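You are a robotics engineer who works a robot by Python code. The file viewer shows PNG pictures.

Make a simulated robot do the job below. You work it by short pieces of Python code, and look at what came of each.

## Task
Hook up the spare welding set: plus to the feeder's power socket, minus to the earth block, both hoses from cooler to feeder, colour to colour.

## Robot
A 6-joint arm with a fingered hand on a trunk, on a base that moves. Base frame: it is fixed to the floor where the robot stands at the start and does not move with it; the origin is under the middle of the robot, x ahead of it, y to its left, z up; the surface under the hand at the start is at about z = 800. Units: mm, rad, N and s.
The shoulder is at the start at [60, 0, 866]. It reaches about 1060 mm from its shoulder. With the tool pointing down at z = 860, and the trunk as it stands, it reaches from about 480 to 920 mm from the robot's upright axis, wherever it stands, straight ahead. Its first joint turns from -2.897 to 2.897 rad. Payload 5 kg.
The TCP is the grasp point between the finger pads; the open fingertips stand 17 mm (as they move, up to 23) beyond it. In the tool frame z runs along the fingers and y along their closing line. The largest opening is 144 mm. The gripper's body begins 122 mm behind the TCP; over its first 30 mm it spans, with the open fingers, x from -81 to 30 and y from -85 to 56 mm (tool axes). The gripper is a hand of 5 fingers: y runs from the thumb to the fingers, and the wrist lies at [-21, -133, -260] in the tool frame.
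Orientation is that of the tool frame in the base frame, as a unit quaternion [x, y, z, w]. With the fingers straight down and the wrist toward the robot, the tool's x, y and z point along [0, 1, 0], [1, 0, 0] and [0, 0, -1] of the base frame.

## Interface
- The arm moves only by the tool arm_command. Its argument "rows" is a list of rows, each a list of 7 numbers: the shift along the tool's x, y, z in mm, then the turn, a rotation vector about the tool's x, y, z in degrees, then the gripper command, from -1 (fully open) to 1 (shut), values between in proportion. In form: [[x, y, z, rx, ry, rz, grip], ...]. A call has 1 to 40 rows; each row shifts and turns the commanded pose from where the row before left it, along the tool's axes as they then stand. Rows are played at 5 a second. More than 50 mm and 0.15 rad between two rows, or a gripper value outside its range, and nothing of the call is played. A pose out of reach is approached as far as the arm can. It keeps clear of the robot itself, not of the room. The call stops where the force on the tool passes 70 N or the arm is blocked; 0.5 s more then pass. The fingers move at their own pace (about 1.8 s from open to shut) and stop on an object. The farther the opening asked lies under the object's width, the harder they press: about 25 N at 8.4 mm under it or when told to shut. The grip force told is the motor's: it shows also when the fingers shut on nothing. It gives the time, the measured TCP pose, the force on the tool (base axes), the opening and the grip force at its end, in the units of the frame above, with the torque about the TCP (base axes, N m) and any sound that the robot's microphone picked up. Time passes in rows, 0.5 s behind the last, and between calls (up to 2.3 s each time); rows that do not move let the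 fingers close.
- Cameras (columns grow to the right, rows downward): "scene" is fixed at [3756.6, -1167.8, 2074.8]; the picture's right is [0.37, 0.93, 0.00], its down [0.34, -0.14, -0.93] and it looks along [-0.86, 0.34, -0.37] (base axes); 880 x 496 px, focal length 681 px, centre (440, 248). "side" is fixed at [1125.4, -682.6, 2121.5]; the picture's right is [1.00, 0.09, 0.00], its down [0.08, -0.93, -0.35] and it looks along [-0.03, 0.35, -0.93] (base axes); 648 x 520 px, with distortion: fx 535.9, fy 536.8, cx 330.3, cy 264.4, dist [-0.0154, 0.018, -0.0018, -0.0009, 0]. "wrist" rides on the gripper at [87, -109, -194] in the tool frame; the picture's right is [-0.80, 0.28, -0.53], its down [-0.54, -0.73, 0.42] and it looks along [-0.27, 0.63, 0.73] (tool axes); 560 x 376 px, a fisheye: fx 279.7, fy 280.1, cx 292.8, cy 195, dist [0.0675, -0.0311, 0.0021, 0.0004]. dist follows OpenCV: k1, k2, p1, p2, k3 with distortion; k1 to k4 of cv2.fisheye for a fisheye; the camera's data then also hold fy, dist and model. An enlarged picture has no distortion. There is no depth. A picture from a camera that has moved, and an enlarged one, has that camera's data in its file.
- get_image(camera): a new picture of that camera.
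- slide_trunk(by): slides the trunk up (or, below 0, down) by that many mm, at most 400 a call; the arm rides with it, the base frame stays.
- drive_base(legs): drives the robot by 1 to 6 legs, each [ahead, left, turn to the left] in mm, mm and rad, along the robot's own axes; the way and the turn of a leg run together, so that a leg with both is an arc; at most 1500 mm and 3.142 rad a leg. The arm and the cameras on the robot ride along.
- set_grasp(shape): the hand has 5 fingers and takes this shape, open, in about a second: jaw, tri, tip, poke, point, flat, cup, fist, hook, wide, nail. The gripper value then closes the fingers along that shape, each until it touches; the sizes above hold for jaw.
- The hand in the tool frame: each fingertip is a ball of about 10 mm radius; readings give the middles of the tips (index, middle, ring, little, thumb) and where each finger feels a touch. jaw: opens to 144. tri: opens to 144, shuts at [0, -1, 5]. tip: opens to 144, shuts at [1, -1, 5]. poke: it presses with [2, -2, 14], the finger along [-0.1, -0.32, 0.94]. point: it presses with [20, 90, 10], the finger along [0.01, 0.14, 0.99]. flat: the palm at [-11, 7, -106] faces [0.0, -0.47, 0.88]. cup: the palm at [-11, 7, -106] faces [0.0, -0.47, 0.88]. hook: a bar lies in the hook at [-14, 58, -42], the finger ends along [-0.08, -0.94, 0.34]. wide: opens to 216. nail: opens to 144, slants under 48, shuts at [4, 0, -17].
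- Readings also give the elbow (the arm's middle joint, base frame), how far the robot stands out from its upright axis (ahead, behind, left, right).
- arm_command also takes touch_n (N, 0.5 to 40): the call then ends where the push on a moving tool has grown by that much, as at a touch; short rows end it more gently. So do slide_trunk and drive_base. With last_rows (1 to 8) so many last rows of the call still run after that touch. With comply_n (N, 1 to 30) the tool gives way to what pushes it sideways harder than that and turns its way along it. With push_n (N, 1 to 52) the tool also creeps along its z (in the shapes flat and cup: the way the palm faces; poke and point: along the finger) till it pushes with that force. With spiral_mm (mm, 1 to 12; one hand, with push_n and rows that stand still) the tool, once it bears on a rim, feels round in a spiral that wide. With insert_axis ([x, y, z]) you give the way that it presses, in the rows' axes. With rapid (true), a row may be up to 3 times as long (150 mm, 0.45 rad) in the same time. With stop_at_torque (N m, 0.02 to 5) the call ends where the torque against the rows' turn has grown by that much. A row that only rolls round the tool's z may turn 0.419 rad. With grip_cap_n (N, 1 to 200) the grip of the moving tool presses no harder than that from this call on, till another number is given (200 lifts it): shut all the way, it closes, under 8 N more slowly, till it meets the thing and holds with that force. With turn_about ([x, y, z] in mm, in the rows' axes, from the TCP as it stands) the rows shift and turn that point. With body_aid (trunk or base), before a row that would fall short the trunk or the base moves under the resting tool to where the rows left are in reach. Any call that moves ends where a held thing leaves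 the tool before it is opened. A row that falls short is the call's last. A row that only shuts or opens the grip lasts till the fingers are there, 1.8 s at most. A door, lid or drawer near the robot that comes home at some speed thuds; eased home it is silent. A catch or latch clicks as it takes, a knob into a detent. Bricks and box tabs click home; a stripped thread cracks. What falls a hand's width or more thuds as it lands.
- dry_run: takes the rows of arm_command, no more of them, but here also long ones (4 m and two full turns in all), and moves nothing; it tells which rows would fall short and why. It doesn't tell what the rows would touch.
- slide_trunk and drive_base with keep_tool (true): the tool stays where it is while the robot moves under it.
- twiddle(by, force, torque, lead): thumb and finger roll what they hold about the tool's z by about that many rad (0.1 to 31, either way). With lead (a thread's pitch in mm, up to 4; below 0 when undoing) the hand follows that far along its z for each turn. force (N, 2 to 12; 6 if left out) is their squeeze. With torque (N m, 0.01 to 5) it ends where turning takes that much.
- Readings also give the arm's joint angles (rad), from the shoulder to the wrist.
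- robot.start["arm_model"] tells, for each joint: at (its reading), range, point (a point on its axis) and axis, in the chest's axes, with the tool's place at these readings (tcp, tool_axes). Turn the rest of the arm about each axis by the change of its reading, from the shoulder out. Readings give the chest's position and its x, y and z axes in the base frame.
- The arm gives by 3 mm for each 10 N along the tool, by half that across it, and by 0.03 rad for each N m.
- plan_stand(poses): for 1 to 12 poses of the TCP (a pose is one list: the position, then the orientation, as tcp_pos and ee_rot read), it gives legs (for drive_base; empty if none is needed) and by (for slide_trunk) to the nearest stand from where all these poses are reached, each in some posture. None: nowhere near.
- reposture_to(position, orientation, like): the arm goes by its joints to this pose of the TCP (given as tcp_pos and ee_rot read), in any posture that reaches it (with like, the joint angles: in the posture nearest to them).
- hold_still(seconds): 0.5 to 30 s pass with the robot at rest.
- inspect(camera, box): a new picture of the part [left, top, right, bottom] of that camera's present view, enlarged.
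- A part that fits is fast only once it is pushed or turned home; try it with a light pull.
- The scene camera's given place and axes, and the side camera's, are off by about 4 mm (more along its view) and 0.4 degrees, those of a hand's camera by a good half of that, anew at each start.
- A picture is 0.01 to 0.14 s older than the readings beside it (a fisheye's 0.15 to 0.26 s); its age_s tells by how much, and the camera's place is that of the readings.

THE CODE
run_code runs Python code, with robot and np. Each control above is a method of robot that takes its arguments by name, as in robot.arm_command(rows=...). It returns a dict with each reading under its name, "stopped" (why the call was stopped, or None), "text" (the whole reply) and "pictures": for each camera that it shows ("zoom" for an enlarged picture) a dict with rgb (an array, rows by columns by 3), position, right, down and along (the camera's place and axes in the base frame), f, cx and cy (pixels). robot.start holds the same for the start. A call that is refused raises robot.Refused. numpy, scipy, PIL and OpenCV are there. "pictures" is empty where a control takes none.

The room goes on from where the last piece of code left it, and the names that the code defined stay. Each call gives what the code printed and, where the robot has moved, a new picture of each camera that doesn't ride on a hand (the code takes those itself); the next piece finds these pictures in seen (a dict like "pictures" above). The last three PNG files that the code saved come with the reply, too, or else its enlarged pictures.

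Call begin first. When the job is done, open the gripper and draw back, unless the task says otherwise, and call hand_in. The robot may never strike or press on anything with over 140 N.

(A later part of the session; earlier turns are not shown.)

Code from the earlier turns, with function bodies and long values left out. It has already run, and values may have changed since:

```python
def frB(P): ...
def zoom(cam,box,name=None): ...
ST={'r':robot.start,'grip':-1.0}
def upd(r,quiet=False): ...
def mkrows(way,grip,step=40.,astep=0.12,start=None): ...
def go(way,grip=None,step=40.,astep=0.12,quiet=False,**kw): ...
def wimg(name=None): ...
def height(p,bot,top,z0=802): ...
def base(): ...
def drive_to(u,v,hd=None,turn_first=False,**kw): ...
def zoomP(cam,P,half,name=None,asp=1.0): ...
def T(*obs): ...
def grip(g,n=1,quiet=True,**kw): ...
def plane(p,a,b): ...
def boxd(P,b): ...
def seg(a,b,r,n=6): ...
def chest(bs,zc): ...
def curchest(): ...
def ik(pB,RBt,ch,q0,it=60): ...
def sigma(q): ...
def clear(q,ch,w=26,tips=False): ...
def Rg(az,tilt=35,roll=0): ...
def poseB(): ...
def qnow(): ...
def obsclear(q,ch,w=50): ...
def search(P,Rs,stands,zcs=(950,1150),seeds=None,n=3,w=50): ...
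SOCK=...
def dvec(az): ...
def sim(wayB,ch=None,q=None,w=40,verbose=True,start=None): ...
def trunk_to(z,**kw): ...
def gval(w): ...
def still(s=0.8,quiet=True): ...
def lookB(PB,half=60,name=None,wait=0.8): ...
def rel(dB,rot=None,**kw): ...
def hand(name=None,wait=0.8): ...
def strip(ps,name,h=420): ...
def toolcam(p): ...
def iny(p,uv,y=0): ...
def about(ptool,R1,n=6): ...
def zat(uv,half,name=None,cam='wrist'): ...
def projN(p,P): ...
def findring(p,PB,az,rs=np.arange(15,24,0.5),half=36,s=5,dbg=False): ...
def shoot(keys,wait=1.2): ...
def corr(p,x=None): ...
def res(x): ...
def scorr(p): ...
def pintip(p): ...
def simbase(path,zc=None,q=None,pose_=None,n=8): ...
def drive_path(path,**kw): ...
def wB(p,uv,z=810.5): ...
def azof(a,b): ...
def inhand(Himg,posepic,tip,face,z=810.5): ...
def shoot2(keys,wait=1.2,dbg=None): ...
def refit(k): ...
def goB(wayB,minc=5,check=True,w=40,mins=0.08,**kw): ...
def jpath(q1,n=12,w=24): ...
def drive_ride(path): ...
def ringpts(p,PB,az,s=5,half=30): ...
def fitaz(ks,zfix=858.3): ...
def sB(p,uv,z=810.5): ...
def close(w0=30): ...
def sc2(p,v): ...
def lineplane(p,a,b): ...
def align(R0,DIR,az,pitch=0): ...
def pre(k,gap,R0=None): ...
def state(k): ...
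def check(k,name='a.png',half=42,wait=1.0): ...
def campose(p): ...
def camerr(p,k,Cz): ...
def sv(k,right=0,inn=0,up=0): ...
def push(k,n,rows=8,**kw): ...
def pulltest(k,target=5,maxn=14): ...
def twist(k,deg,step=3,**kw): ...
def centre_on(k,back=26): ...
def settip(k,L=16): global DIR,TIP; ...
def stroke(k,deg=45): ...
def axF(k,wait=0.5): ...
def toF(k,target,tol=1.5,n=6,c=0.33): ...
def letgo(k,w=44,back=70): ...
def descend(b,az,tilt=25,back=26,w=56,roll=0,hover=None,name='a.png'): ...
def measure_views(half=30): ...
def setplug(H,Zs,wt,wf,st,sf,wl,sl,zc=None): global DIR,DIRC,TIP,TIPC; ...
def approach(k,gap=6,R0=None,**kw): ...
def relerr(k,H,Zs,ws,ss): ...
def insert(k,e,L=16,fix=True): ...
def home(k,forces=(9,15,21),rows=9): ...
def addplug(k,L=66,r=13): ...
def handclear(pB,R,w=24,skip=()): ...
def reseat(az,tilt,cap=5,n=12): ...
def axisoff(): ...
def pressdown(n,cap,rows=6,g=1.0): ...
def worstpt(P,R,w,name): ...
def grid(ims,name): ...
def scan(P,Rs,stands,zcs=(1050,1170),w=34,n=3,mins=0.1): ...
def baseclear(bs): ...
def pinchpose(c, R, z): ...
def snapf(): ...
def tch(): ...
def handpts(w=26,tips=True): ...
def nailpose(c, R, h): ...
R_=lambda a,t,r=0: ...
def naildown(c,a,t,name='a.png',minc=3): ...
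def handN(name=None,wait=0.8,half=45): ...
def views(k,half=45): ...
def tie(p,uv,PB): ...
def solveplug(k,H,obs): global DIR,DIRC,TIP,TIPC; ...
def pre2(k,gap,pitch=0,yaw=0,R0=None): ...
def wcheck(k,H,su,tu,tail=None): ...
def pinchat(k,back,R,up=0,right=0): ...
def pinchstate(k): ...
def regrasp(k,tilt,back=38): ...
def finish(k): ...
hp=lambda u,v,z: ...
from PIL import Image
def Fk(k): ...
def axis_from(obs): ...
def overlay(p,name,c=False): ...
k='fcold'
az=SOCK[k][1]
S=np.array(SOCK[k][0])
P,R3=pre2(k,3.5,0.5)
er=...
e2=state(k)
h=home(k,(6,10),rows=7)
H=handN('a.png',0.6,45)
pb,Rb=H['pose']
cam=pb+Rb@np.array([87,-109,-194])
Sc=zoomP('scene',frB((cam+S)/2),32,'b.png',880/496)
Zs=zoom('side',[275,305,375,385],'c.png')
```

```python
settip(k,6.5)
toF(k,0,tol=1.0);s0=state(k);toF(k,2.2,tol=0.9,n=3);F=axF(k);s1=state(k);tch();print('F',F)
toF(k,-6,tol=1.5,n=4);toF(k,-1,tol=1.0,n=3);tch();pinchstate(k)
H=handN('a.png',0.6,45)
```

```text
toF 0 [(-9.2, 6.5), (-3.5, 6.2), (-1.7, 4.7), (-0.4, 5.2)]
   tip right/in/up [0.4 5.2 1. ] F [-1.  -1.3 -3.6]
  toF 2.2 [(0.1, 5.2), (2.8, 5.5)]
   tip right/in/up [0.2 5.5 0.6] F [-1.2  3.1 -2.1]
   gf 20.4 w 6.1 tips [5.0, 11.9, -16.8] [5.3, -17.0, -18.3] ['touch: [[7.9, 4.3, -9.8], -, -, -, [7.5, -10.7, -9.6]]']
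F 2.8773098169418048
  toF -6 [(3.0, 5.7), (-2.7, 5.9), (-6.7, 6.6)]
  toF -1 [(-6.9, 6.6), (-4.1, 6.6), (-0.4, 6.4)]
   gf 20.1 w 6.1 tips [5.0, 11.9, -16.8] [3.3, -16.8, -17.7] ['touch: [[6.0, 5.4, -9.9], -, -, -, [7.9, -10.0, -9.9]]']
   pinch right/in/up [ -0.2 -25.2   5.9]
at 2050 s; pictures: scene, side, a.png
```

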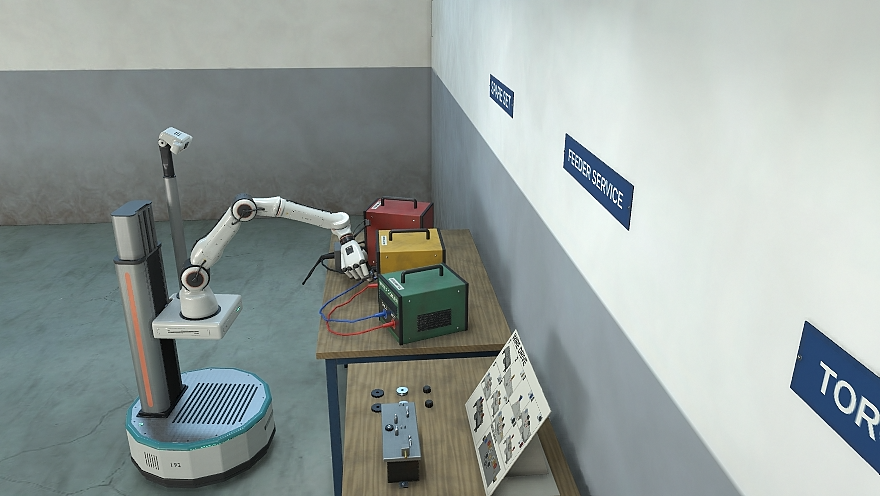

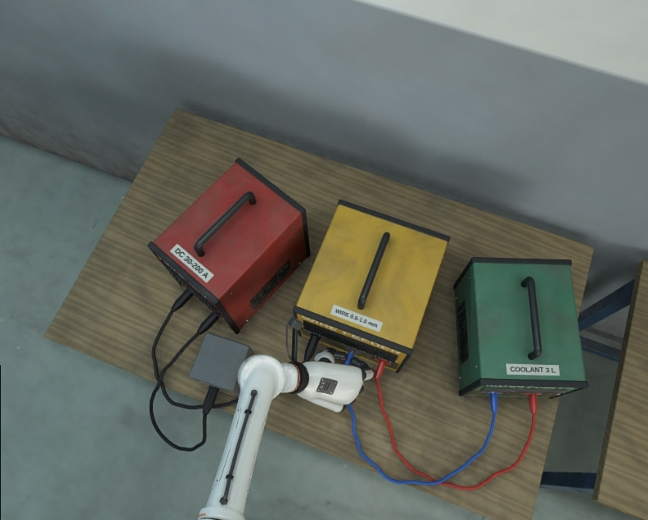

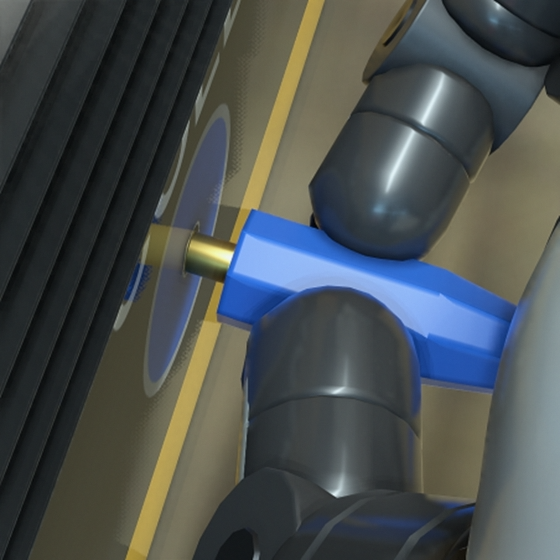

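```python
grip(1,2,grip_cap_n=3);grip(gval(26),3,grip_cap_n=200);tch()
R1=Rg(az,30,0)
print(handclear(pinchat(k,39,R1,-3),R1,26,skip=('bench',)),handclear(pinchat(k,29,R1,-3),R1,8,skip=('bench',)))
goB([(pinchat(k,39,R1,4),R1),(pinchat(k,39,R1,-2),R1)],w=26,step=2,astep=0.03,touch_n=3,quiet=True,minc=0);pinchstate(k);print(ST['r']['stopped'])
H=handN('a.png',0.6,45);m=S+sv(k,0,-22,0)
Sc=zoomP('scene',frB(m),14,'b.png',880/496);Zs=zoomP('side',frB(m),24,'c.png',648/520)
overlay(H,'',True);overlay(Zs,'');overlay(Sc,'')
```

```text
gf 0.0 w 26.5 tips [2.3, 23.8, -16.1] [2.9, -24.4, -16.5] []
[(8, 'p_fhot'), (21, 'p_power'), (26, 'yel')] [(12, 'p_fhot'), (16, 'yel'), (29, 'p_power')]
   pinch right/in/up [ -0.  -40.2  -3.8]
None
[[89.7, 167.1], [134.9, 180.9], [322.6, 238.1], [439.0, 273.5]]
[[363.4, 166.9], [353.3, 194.4], [311.6, 307.4], [286.2, 376.4]]
[[531.4, 251.3], [507.4, 252.4], [409.3, 256.6], [350.0, 259.2]]
at 2056 s; pictures: scene, side, a.png, b.png, c.png
```

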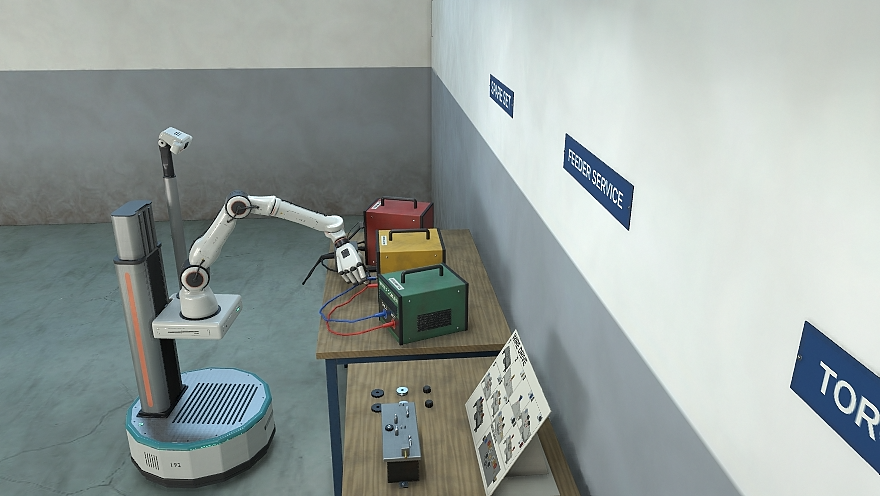

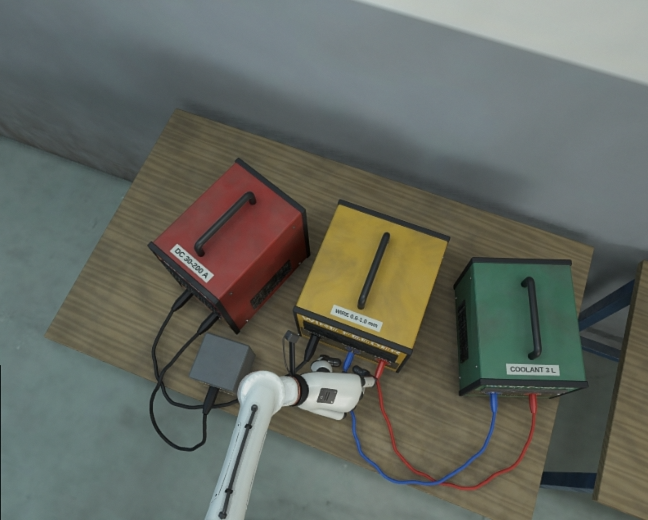

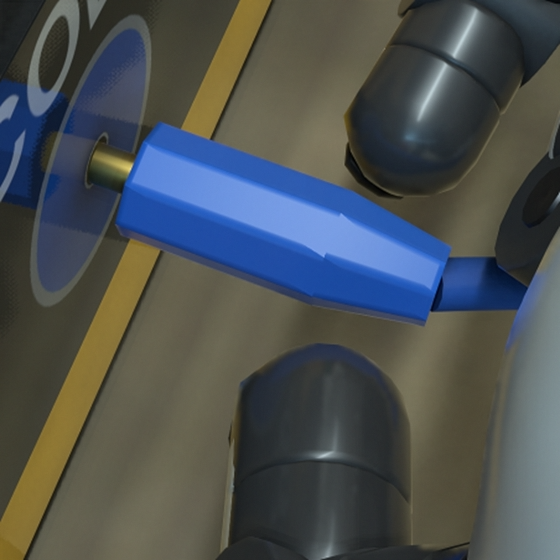

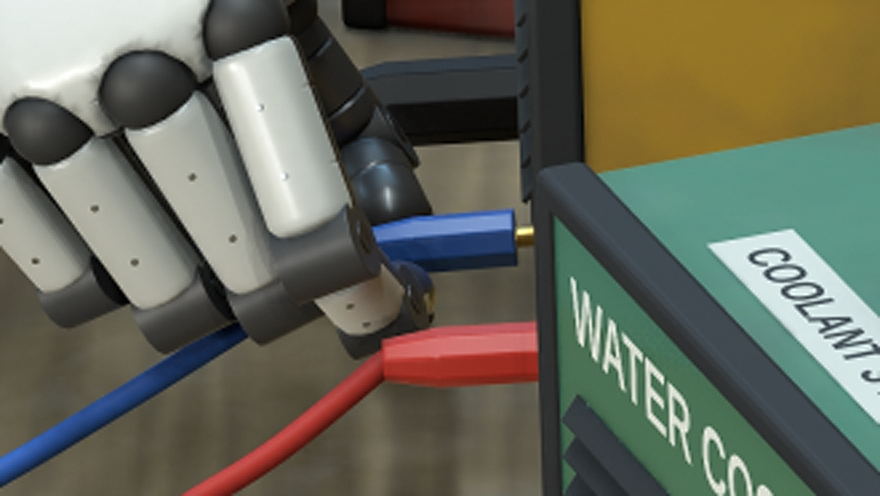

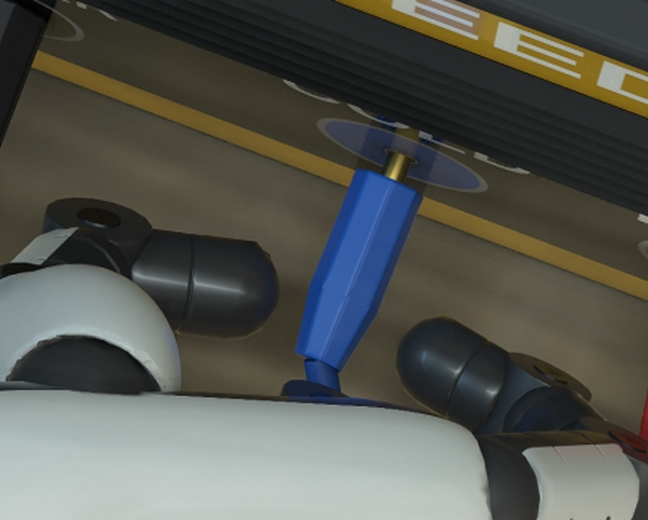

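```python
axis_from([(H,((140,178),(437,285))),(Zs,((389,182),(318,362))),(Sc,((534,236),(420,243)))])
o=pinchstate(k)
rel(sv(k,-0.5-o[0],-39-o[1],-2.0-o[2]),quiet=True,step=1.5);pinchstate(k)
grip(1,6,grip_cap_n=4); tch(); grip(1,2,grip_cap_n=12); tch(); grip(1,3,grip_cap_n=200); tch(); print(Fk(k).round(1));settip(k,6.5);pinchstate(k)
H=handN('a.png',0.6,45)
Sc=zoomP('scene',frB(m),14,'b.png',880/496);Zs=zoomP('side',frB(m),24,'c.png',648/520)
```

```text
yaw -1.7 pitch 2.1 res [ 0.3 -0.3  0.2] angle of ideal axis to each plane [ 2.8  1.4 -1.1]
   pinch right/in/up [ -0.  -40.3  -3.8]
   pinch right/in/up [ -0.8 -38.5  -0.6]
   gf 3.7 w 10.7 tips [4.6, 13.7, -15.9] [2.4, -17.7, -18.5] ['touch: [[5.7, 6.1, -16.1], -, -, -, [4.1, -9.3, -17.8]]']
   gf 11.8 w 9.2 tips [4.6, 13.7, -15.9] [2.4, -17.5, -18.1] ['touch: [[6.2, 7.6, -16.1], -, -, -, [4.7, -8.1, -19.3]]']
   gf 24.7 w 8.2 tips [15.3, 13.0, -16.9] [4.3, -16.0, -17.7] ['touch: [[14.0, 6.9, -13.8], -, -, -, [7.4, -7.9, -19.3]]']
[ 0.7 -1.   0.5]
   pinch right/in/up [ -1.1 -38.1  -0.9]
at 2062 s; pictures: scene, side, a.png, b.png, c.png
```

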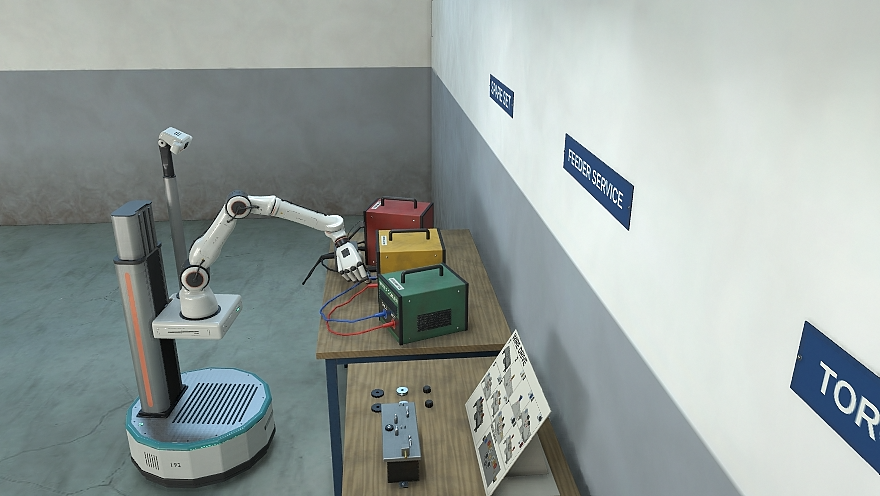

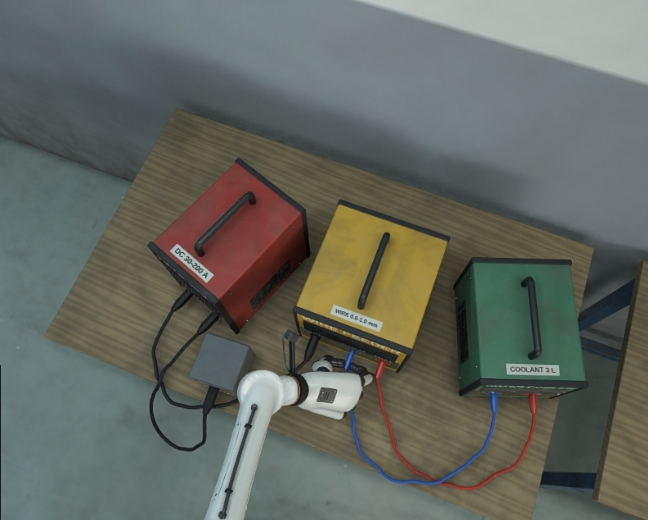

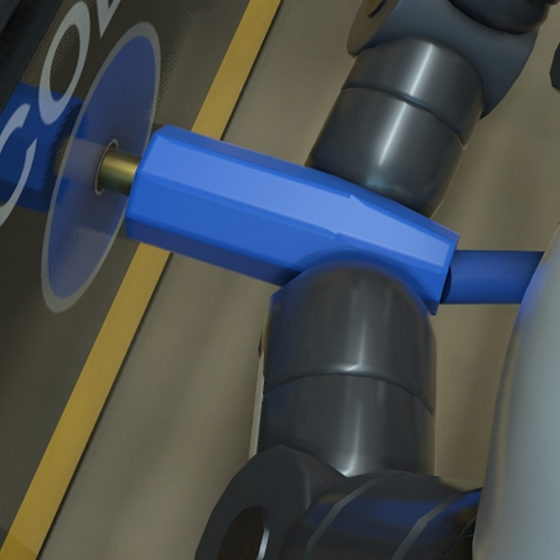

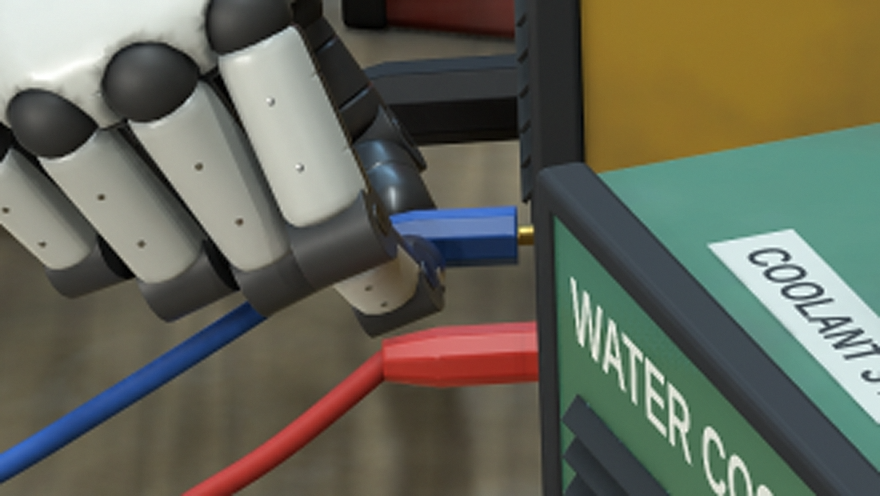

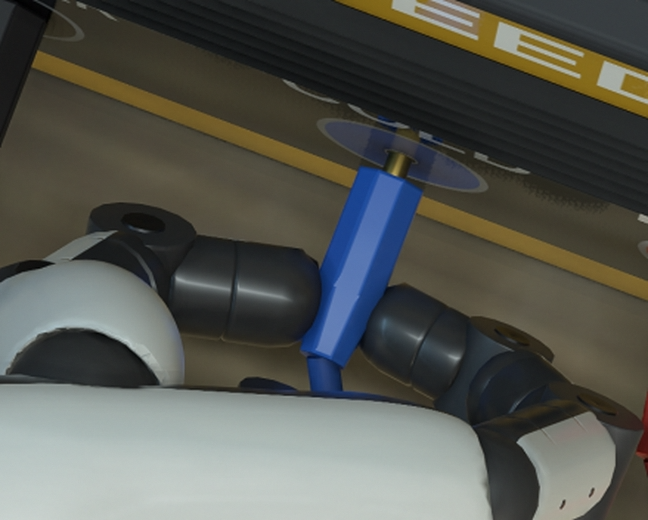

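```python
axis_from([(H,((145,182),(447,275))),(Zs,((390,180),(323,358))),(Sc,((534,235),(430,238)))])
h=home(k,(12,17,20,23),rows=7); print('heard',h); state(k); tch();pinchstate(k)
H=handN('a.png',0.5,45)
Sc=zoomP('scene',frB(m),14,'b.png',880/496);Zs=zoomP('side',frB(m),24,'c.png',648/520)
```

```text
yaw -0.6 pitch -0.6 res [ 0.1 -0.1  0.1] angle of ideal axis to each plane [0.3 0.5 0.8]
t 2063.5 stop None | B [724.5 198.5 841. ] F_B [ 0.7 -9.9  1.1] M_B [ 0.2   0.05 -0.01] w 8.4 gf 24.7 q [-0.33  0.52  0.    1.48 -1.22  1.16  2.09]
    mean force: [-1.85, -8.07, 0.07] / touch: [[5.3, 7.6, -14.9], -, -, -, [3.2, -6.7, -19.2]] / joints allow a turn about the tool's z of: [2.269, -1.222] / stops so far: 1, the hardest at 118 N
   tip right/in/up [-0.4  8.9  0.7] F [ 0.6 -9.9  1.1]
t 2065.1 stop None | B [725.  201.7 839.6] F_B [  1.1 -16.3   1.4] M_B [ 0.23  0.09 -0.1 ] w 8.8 gf 24.9 q [-0.33  0.53  0.    1.46 -1.22  1.17  2.08]
    mean force: [-2.51, -11.25, 0.12] / touch: [[7.1, 7.6, -15.0], -, -, -, [5.4, -7.2, -18.5]] / joints allow a turn about the tool's z of: [1.92, -1.222] / heard: snap / stops so far: 1, the hardest at 118 N
   tip right/in/up [ 0.4 12.2 -0.8] F [  1.1 -16.3   1.4]
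heard True
   tip right/in/up [ 0.4 12.2 -0.8] F [  1.1 -16.3   1.4]
   gf 24.9 w 8.8 tips [7.2, 14.0, -15.0] [3.9, -15.8, -20.1] ['touch: [[7.1, 7.6, -15.0], -, -, -, [5.4, -7.2, -18.5]]']
   pinch right/in/up [ -0.9 -32.4  -1.9]
at 2066 s; pictures: scene, side, a.png, b.png, c.png
```

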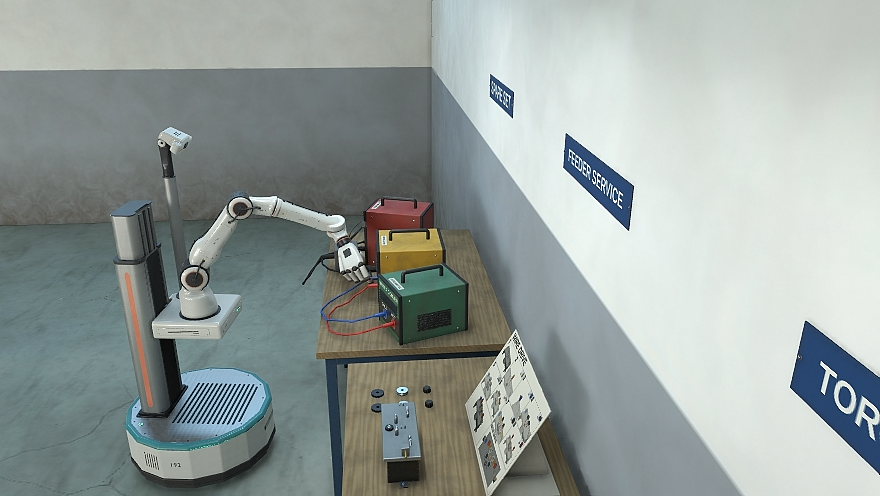

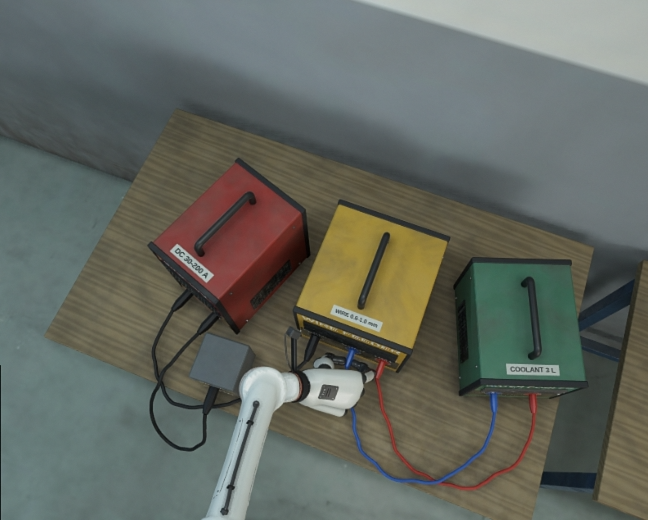

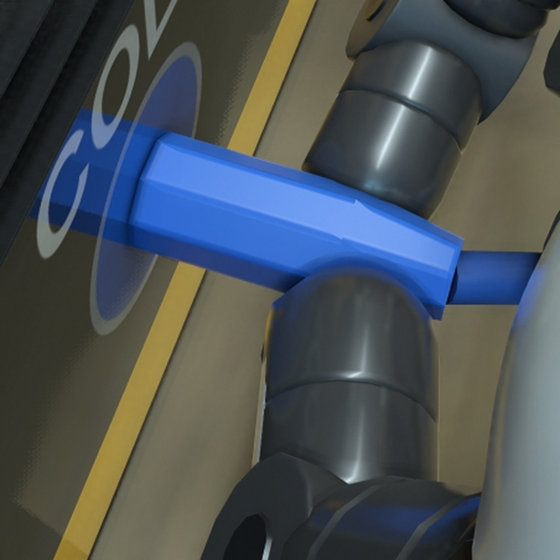

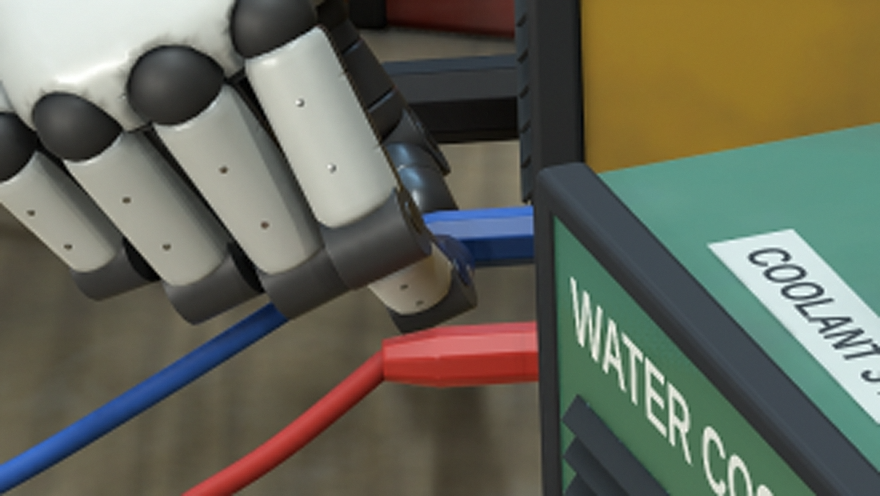

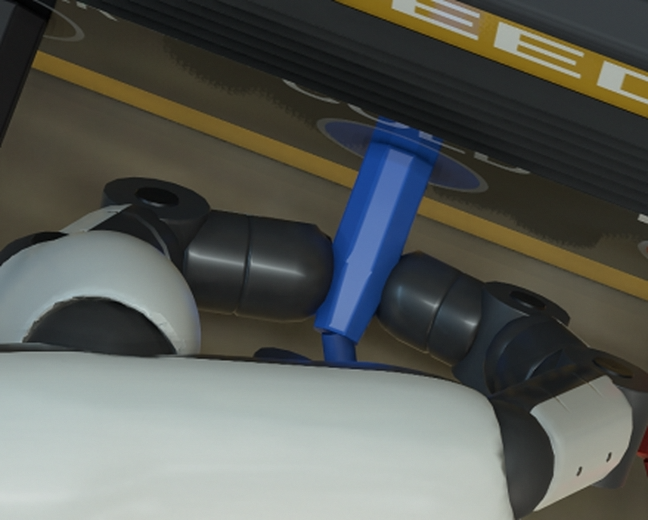

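```python
p=finish(k);print(ST['r']['stopped'])
pb,Rb=poseB()
goB([(pb+[0,-90,70],Rb)],w=30,step=15,minc=15)
w=robot.get_image(camera='wrist')['pictures']['wrist']; Image.fromarray(w['rgb']).resize((1120,752),Image.LANCZOS).save('b.png')
Zs=zoom('side',[290,300,410,396],'c.png')
```

```text
toF -14 [(-16.1, 12.3), (-13.5, 13.2)]
  toF 5 [(-13.4, 13.2), (-5.1, 11.6), (1.0, 9.2), (3.4, 10.4), (3.3, 10.2), (5.7, 8.9)]
   gf 24.6 w 6.5 tips [6.4, 12.4, -16.3] [5.7, -15.9, -17.5] ['touch: [[7.0, 5.3, -15.0], -, -, -, [7.4, -7.7, -16.7]]']
  toF -6 [(6.4, 8.9), (-3.9, 10.3), (-4.5, 10.1)]
  toF -0.5 [(-5.9, 10.2), (-0.5, 9.8)]
   tip right/in/up [0.8 9.8 0.7] F [2.9 0.1 0.9]
   gf 0.0 w 30.4 tips [2.6, 25.9, -16.0] [3.2, -26.1, -17.8] []
None
sim: err 0.000 smin 0.35 jump 0.07 [(106, 'yel'), (183, 'yel')] [-0.39  0.    0.    1.76 -1.22  1.41  1.84]
t 2085.7 stop None | B [ 725.9   48.6 1001.2] F_B [ 0.5 -0.5  0. ] M_B [ 0.03 -0.01 -0.05] w 30.4 gf 0.1 q [-0.39  0.01  0.    1.76 -1.22  1.4   1.84]
    joints allow a turn about the tool's z of: [2.269, -1.222] / stops so far: 1, the hardest at 118 N
at 2086 s; pictures: scene, side, a.png, b.png, c.png
```

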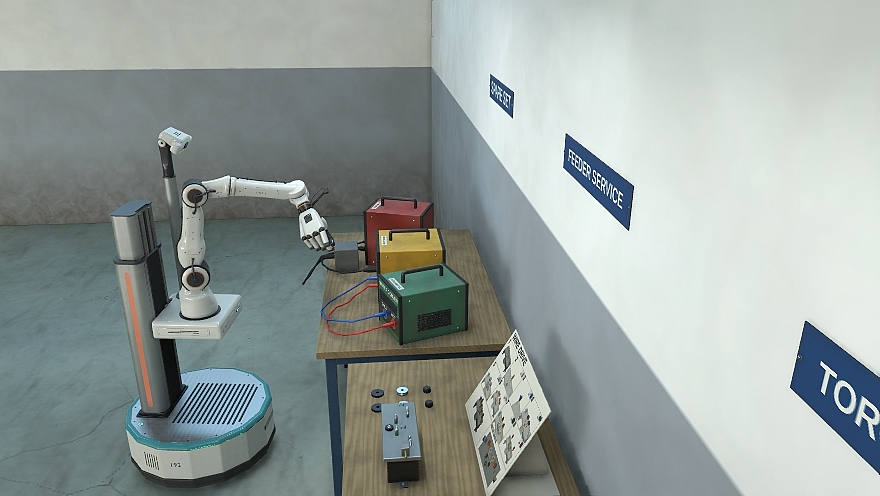

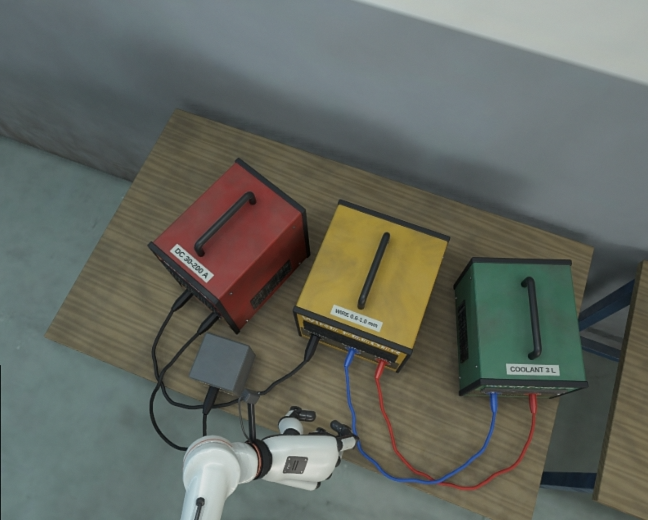

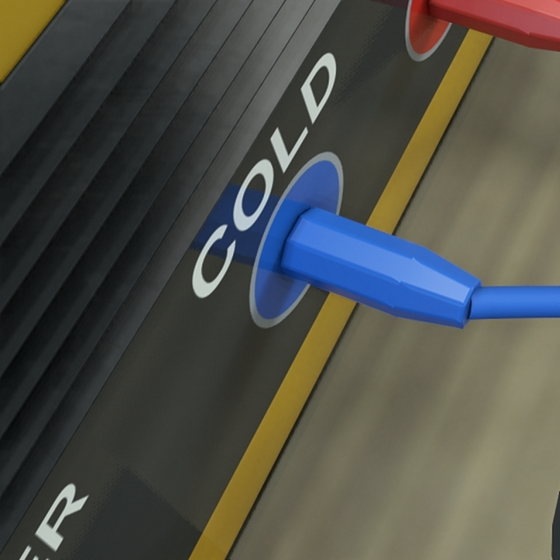

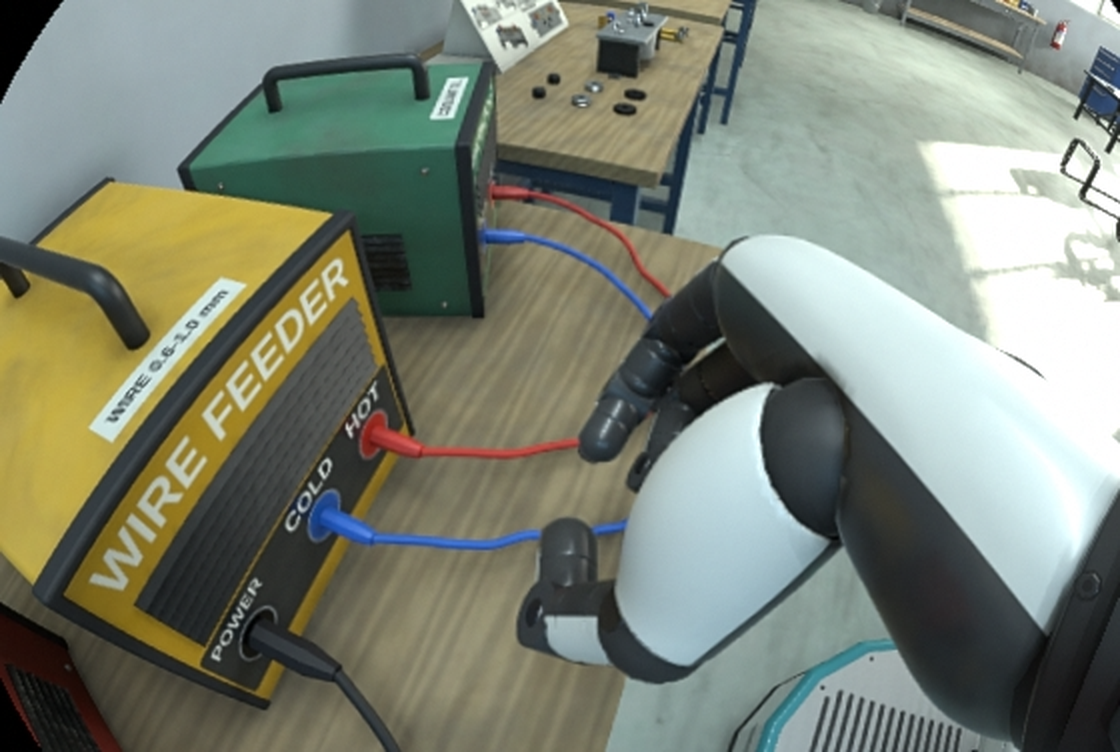

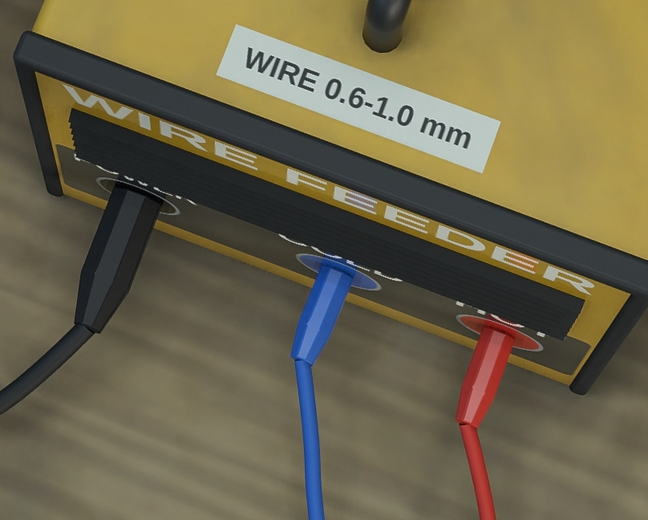

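```python
grip(-1,2,grip_cap_n=200)
pb,Rb=poseB()
goB([(pb+[0,-30,40],Rb)],w=144,step=15,minc=15,quiet=True)
print(SOCK)
r=upd(robot.drive_base(legs=[[-220.,0.,0.]]));print(base().round(1),r['stopped'])
Zs=zoom('side',[130,265,330,465],'a.png')
now=robot.get_image(camera='side')['pictures']['side']['rgb'];st=robot.start['pictures']['side']['rgb']
Image.fromarray(np.hstack([st,now])).save('b.png')
Zs=zoom('side',[460,350,580,446],'c.png')
```

```text
{'plus': ([299.4, 220.8, 858.5], 71.1), 'minus': ([385.1, 191.6, 858.5], 71.1), 'earth': ([457, 32, 858.3], 93.6), 'power': ([np.float64(629.6374460013615), np.float64(227.89608749018097), np.float64(857.826943247581)], 90.3), 'fcold': ([np.float64(725.495457112952), np.float64(228.47005052438473), np.float64(857.8309306594623)], 90.3), 'fhot': ([np.float64(801.3113930013652), np.float64(228.95295118762925), np.float64(857.7948689342975)], 90.3), 'ccold': (array([1063.2,  251.5,  858.2]), 109.4), 'chot': (array([1148.6,  281.6,  858.4]), 109.4)}
t 2095.3 stop None | B [ 697.1 -196.9 1040.7] F_B [ 0.5  0.5 -0.6] M_B [ 0.06 -0.02 -0.01] w 131.6 gf 0.0 q [-0.41 -0.08  0.    1.75 -1.23  1.5   1.75]
    stops so far: 1, the hardest at 118 N
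[ 673.6 -814.8   82.2] None
at 2098 s; pictures: scene, side, a.png, b.png, c.png
```

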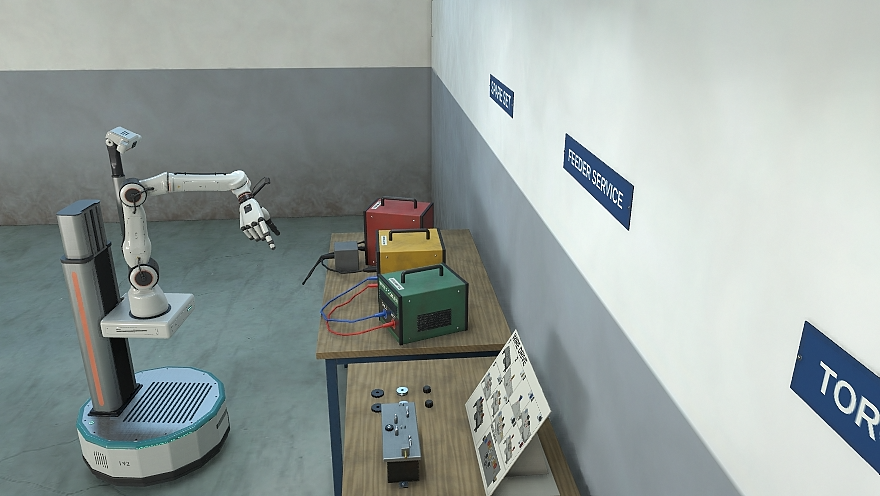

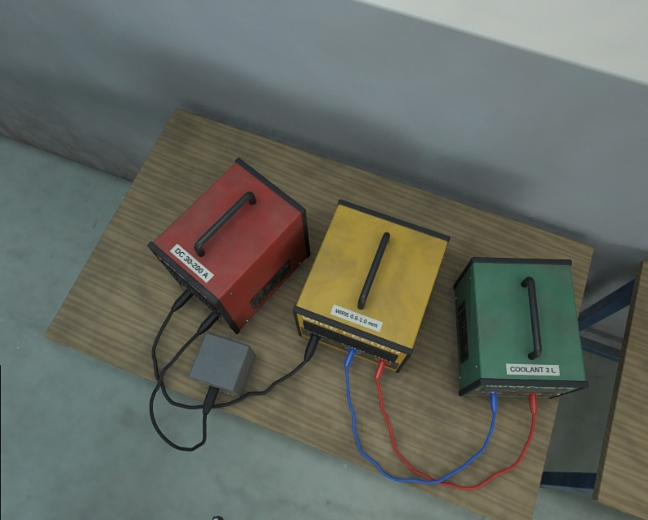

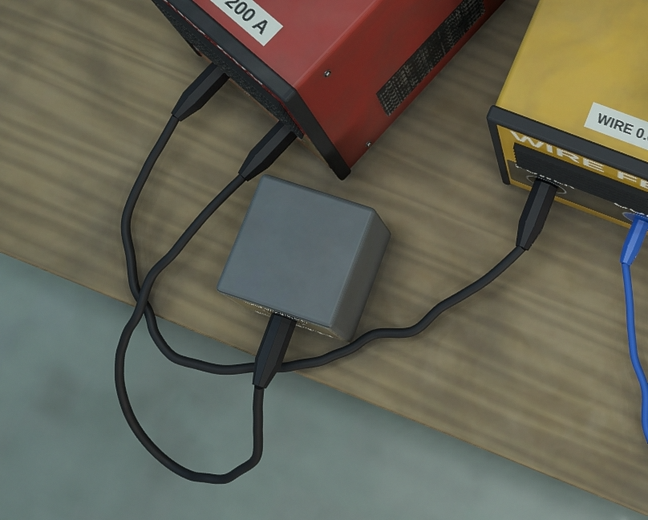

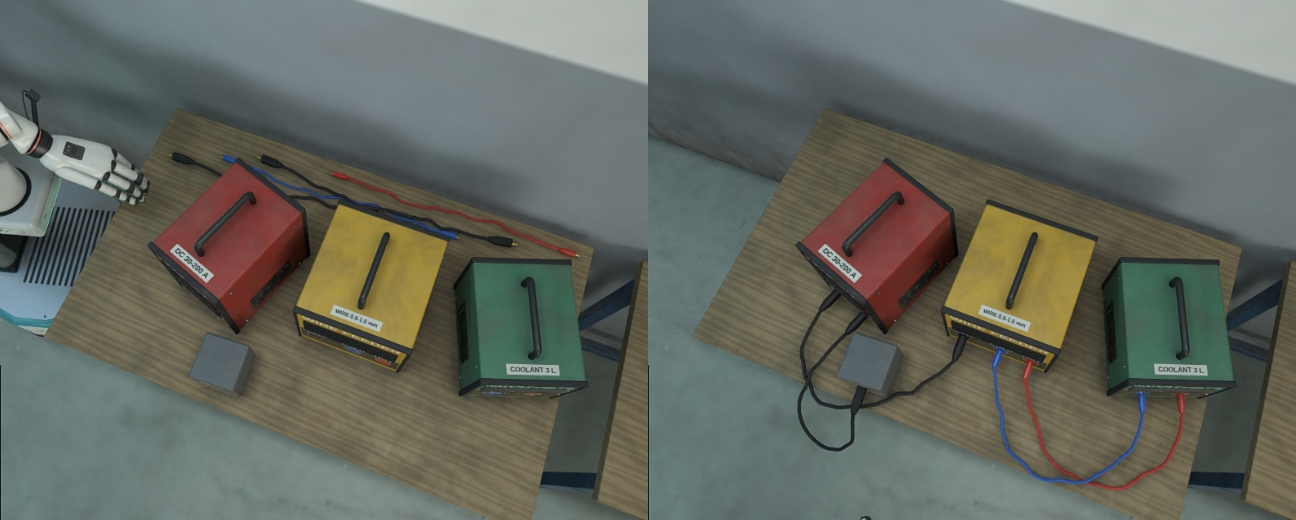

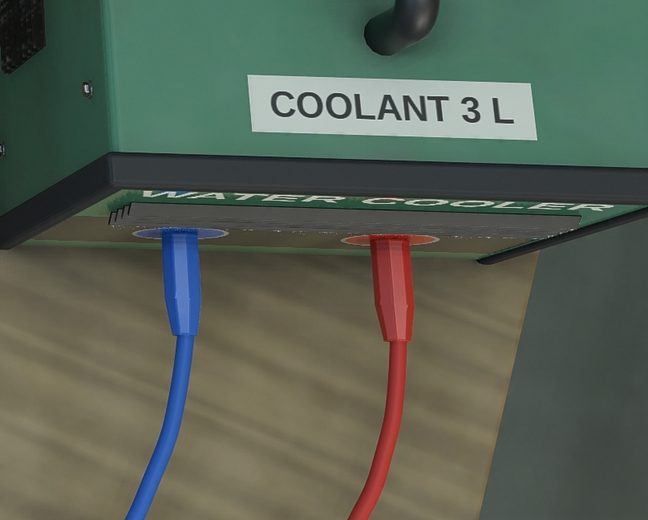

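```python
r=upd(robot.drive_base(legs=[[0.,0.,0.8]]));print(base().round(1),r['stopped'])
still(1.0)
lookB((np.array(SOCK['plus'][0])+np.array(SOCK['minus'][0]))/2+[0,0,15],45,'a.png')
lookB(np.array(SOCK['earth'][0]),35,'b.png',wait=0)
w=robot.get_image(camera='wrist')['pictures']['wrist']; Image.fromarray(w['rgb']).resize((1120,752),Image.LANCZOS).save('c.png')
```

```text
t 2101.9 stop None | B [ 244.1 -371.9 1040.9] F_B [-0.1 -0.1  0.5] M_B [ 0.01 -0.01  0.01] w 131.6 gf 0.0 q [-0.41 -0.08  0.    1.75 -1.23  1.51  1.75]
    stops so far: 1, the hardest at 118 N
[ 677.1 -813.7  128.6] None
at 2107 s; pictures: scene, side, a.png, b.png, c.png
```

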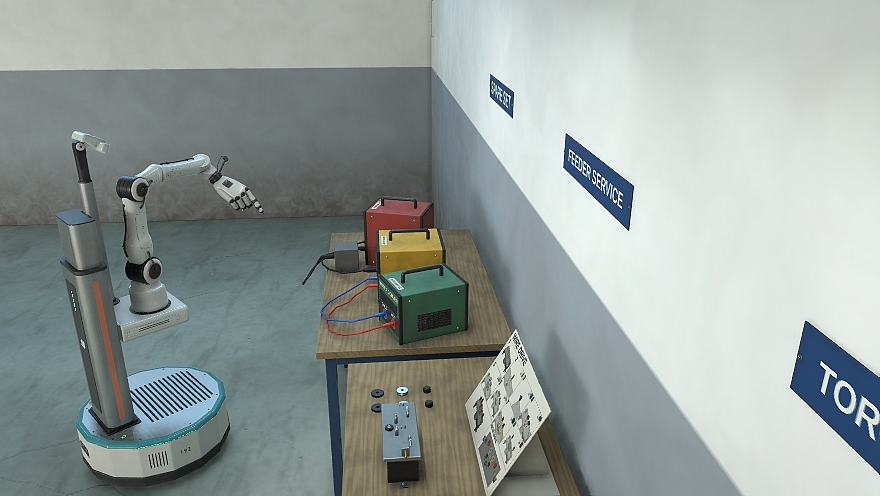

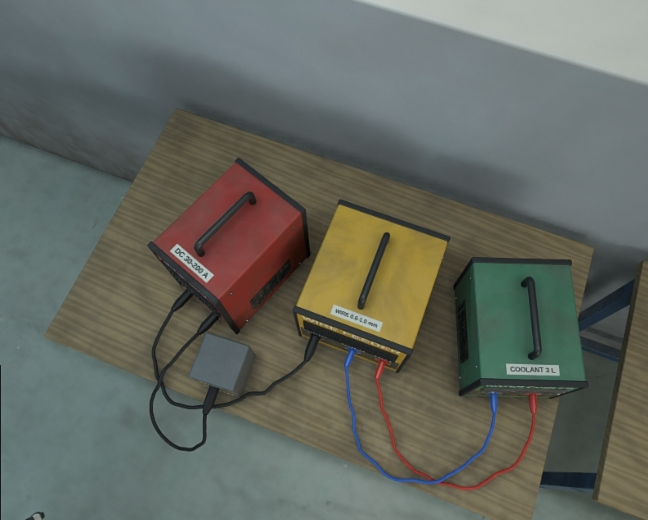

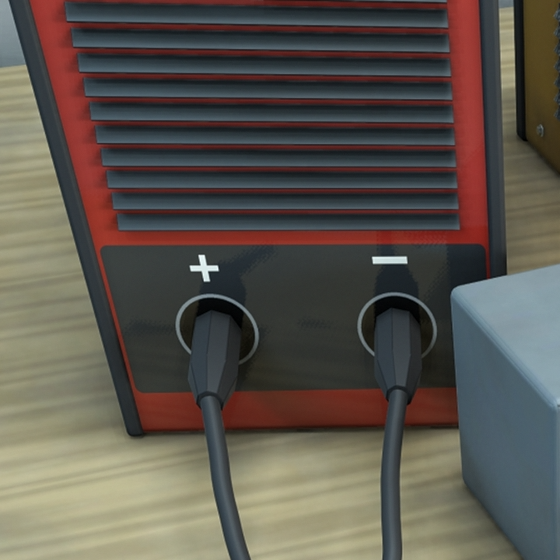

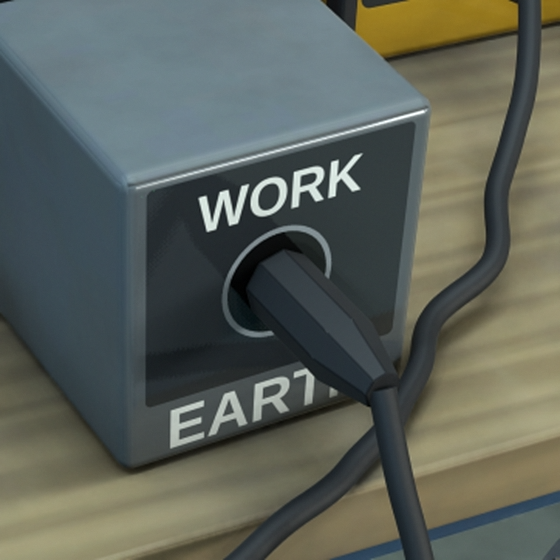

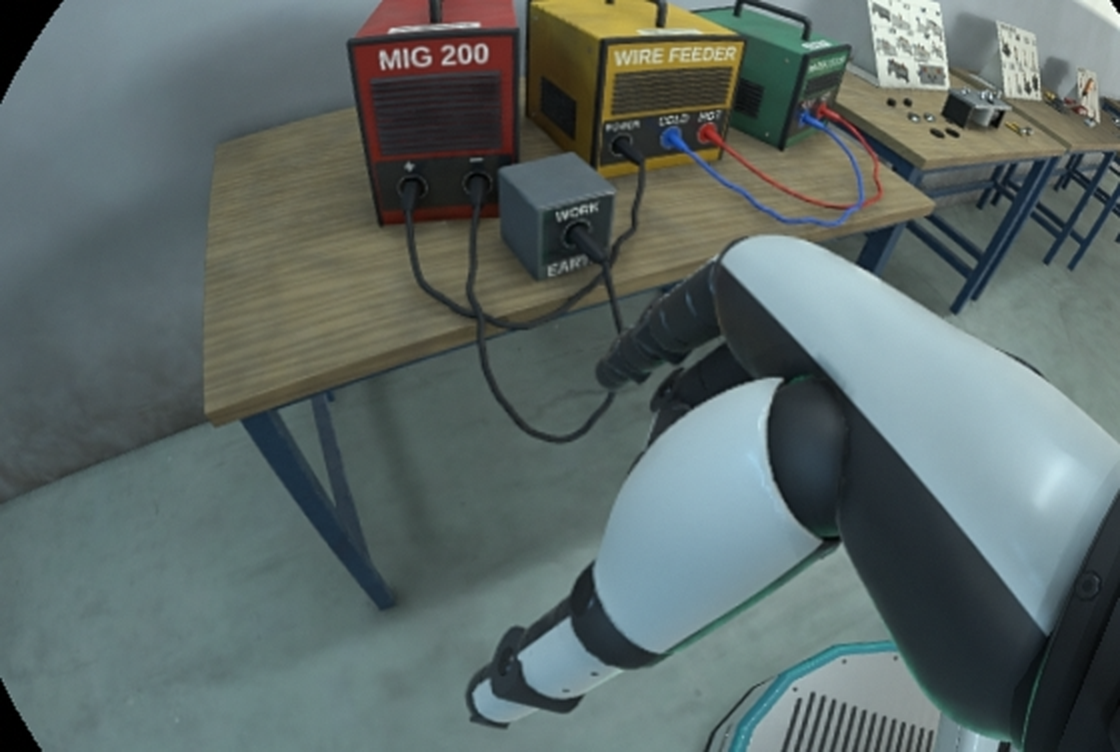

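Request:
hand_in()

```text
Handed in.
```

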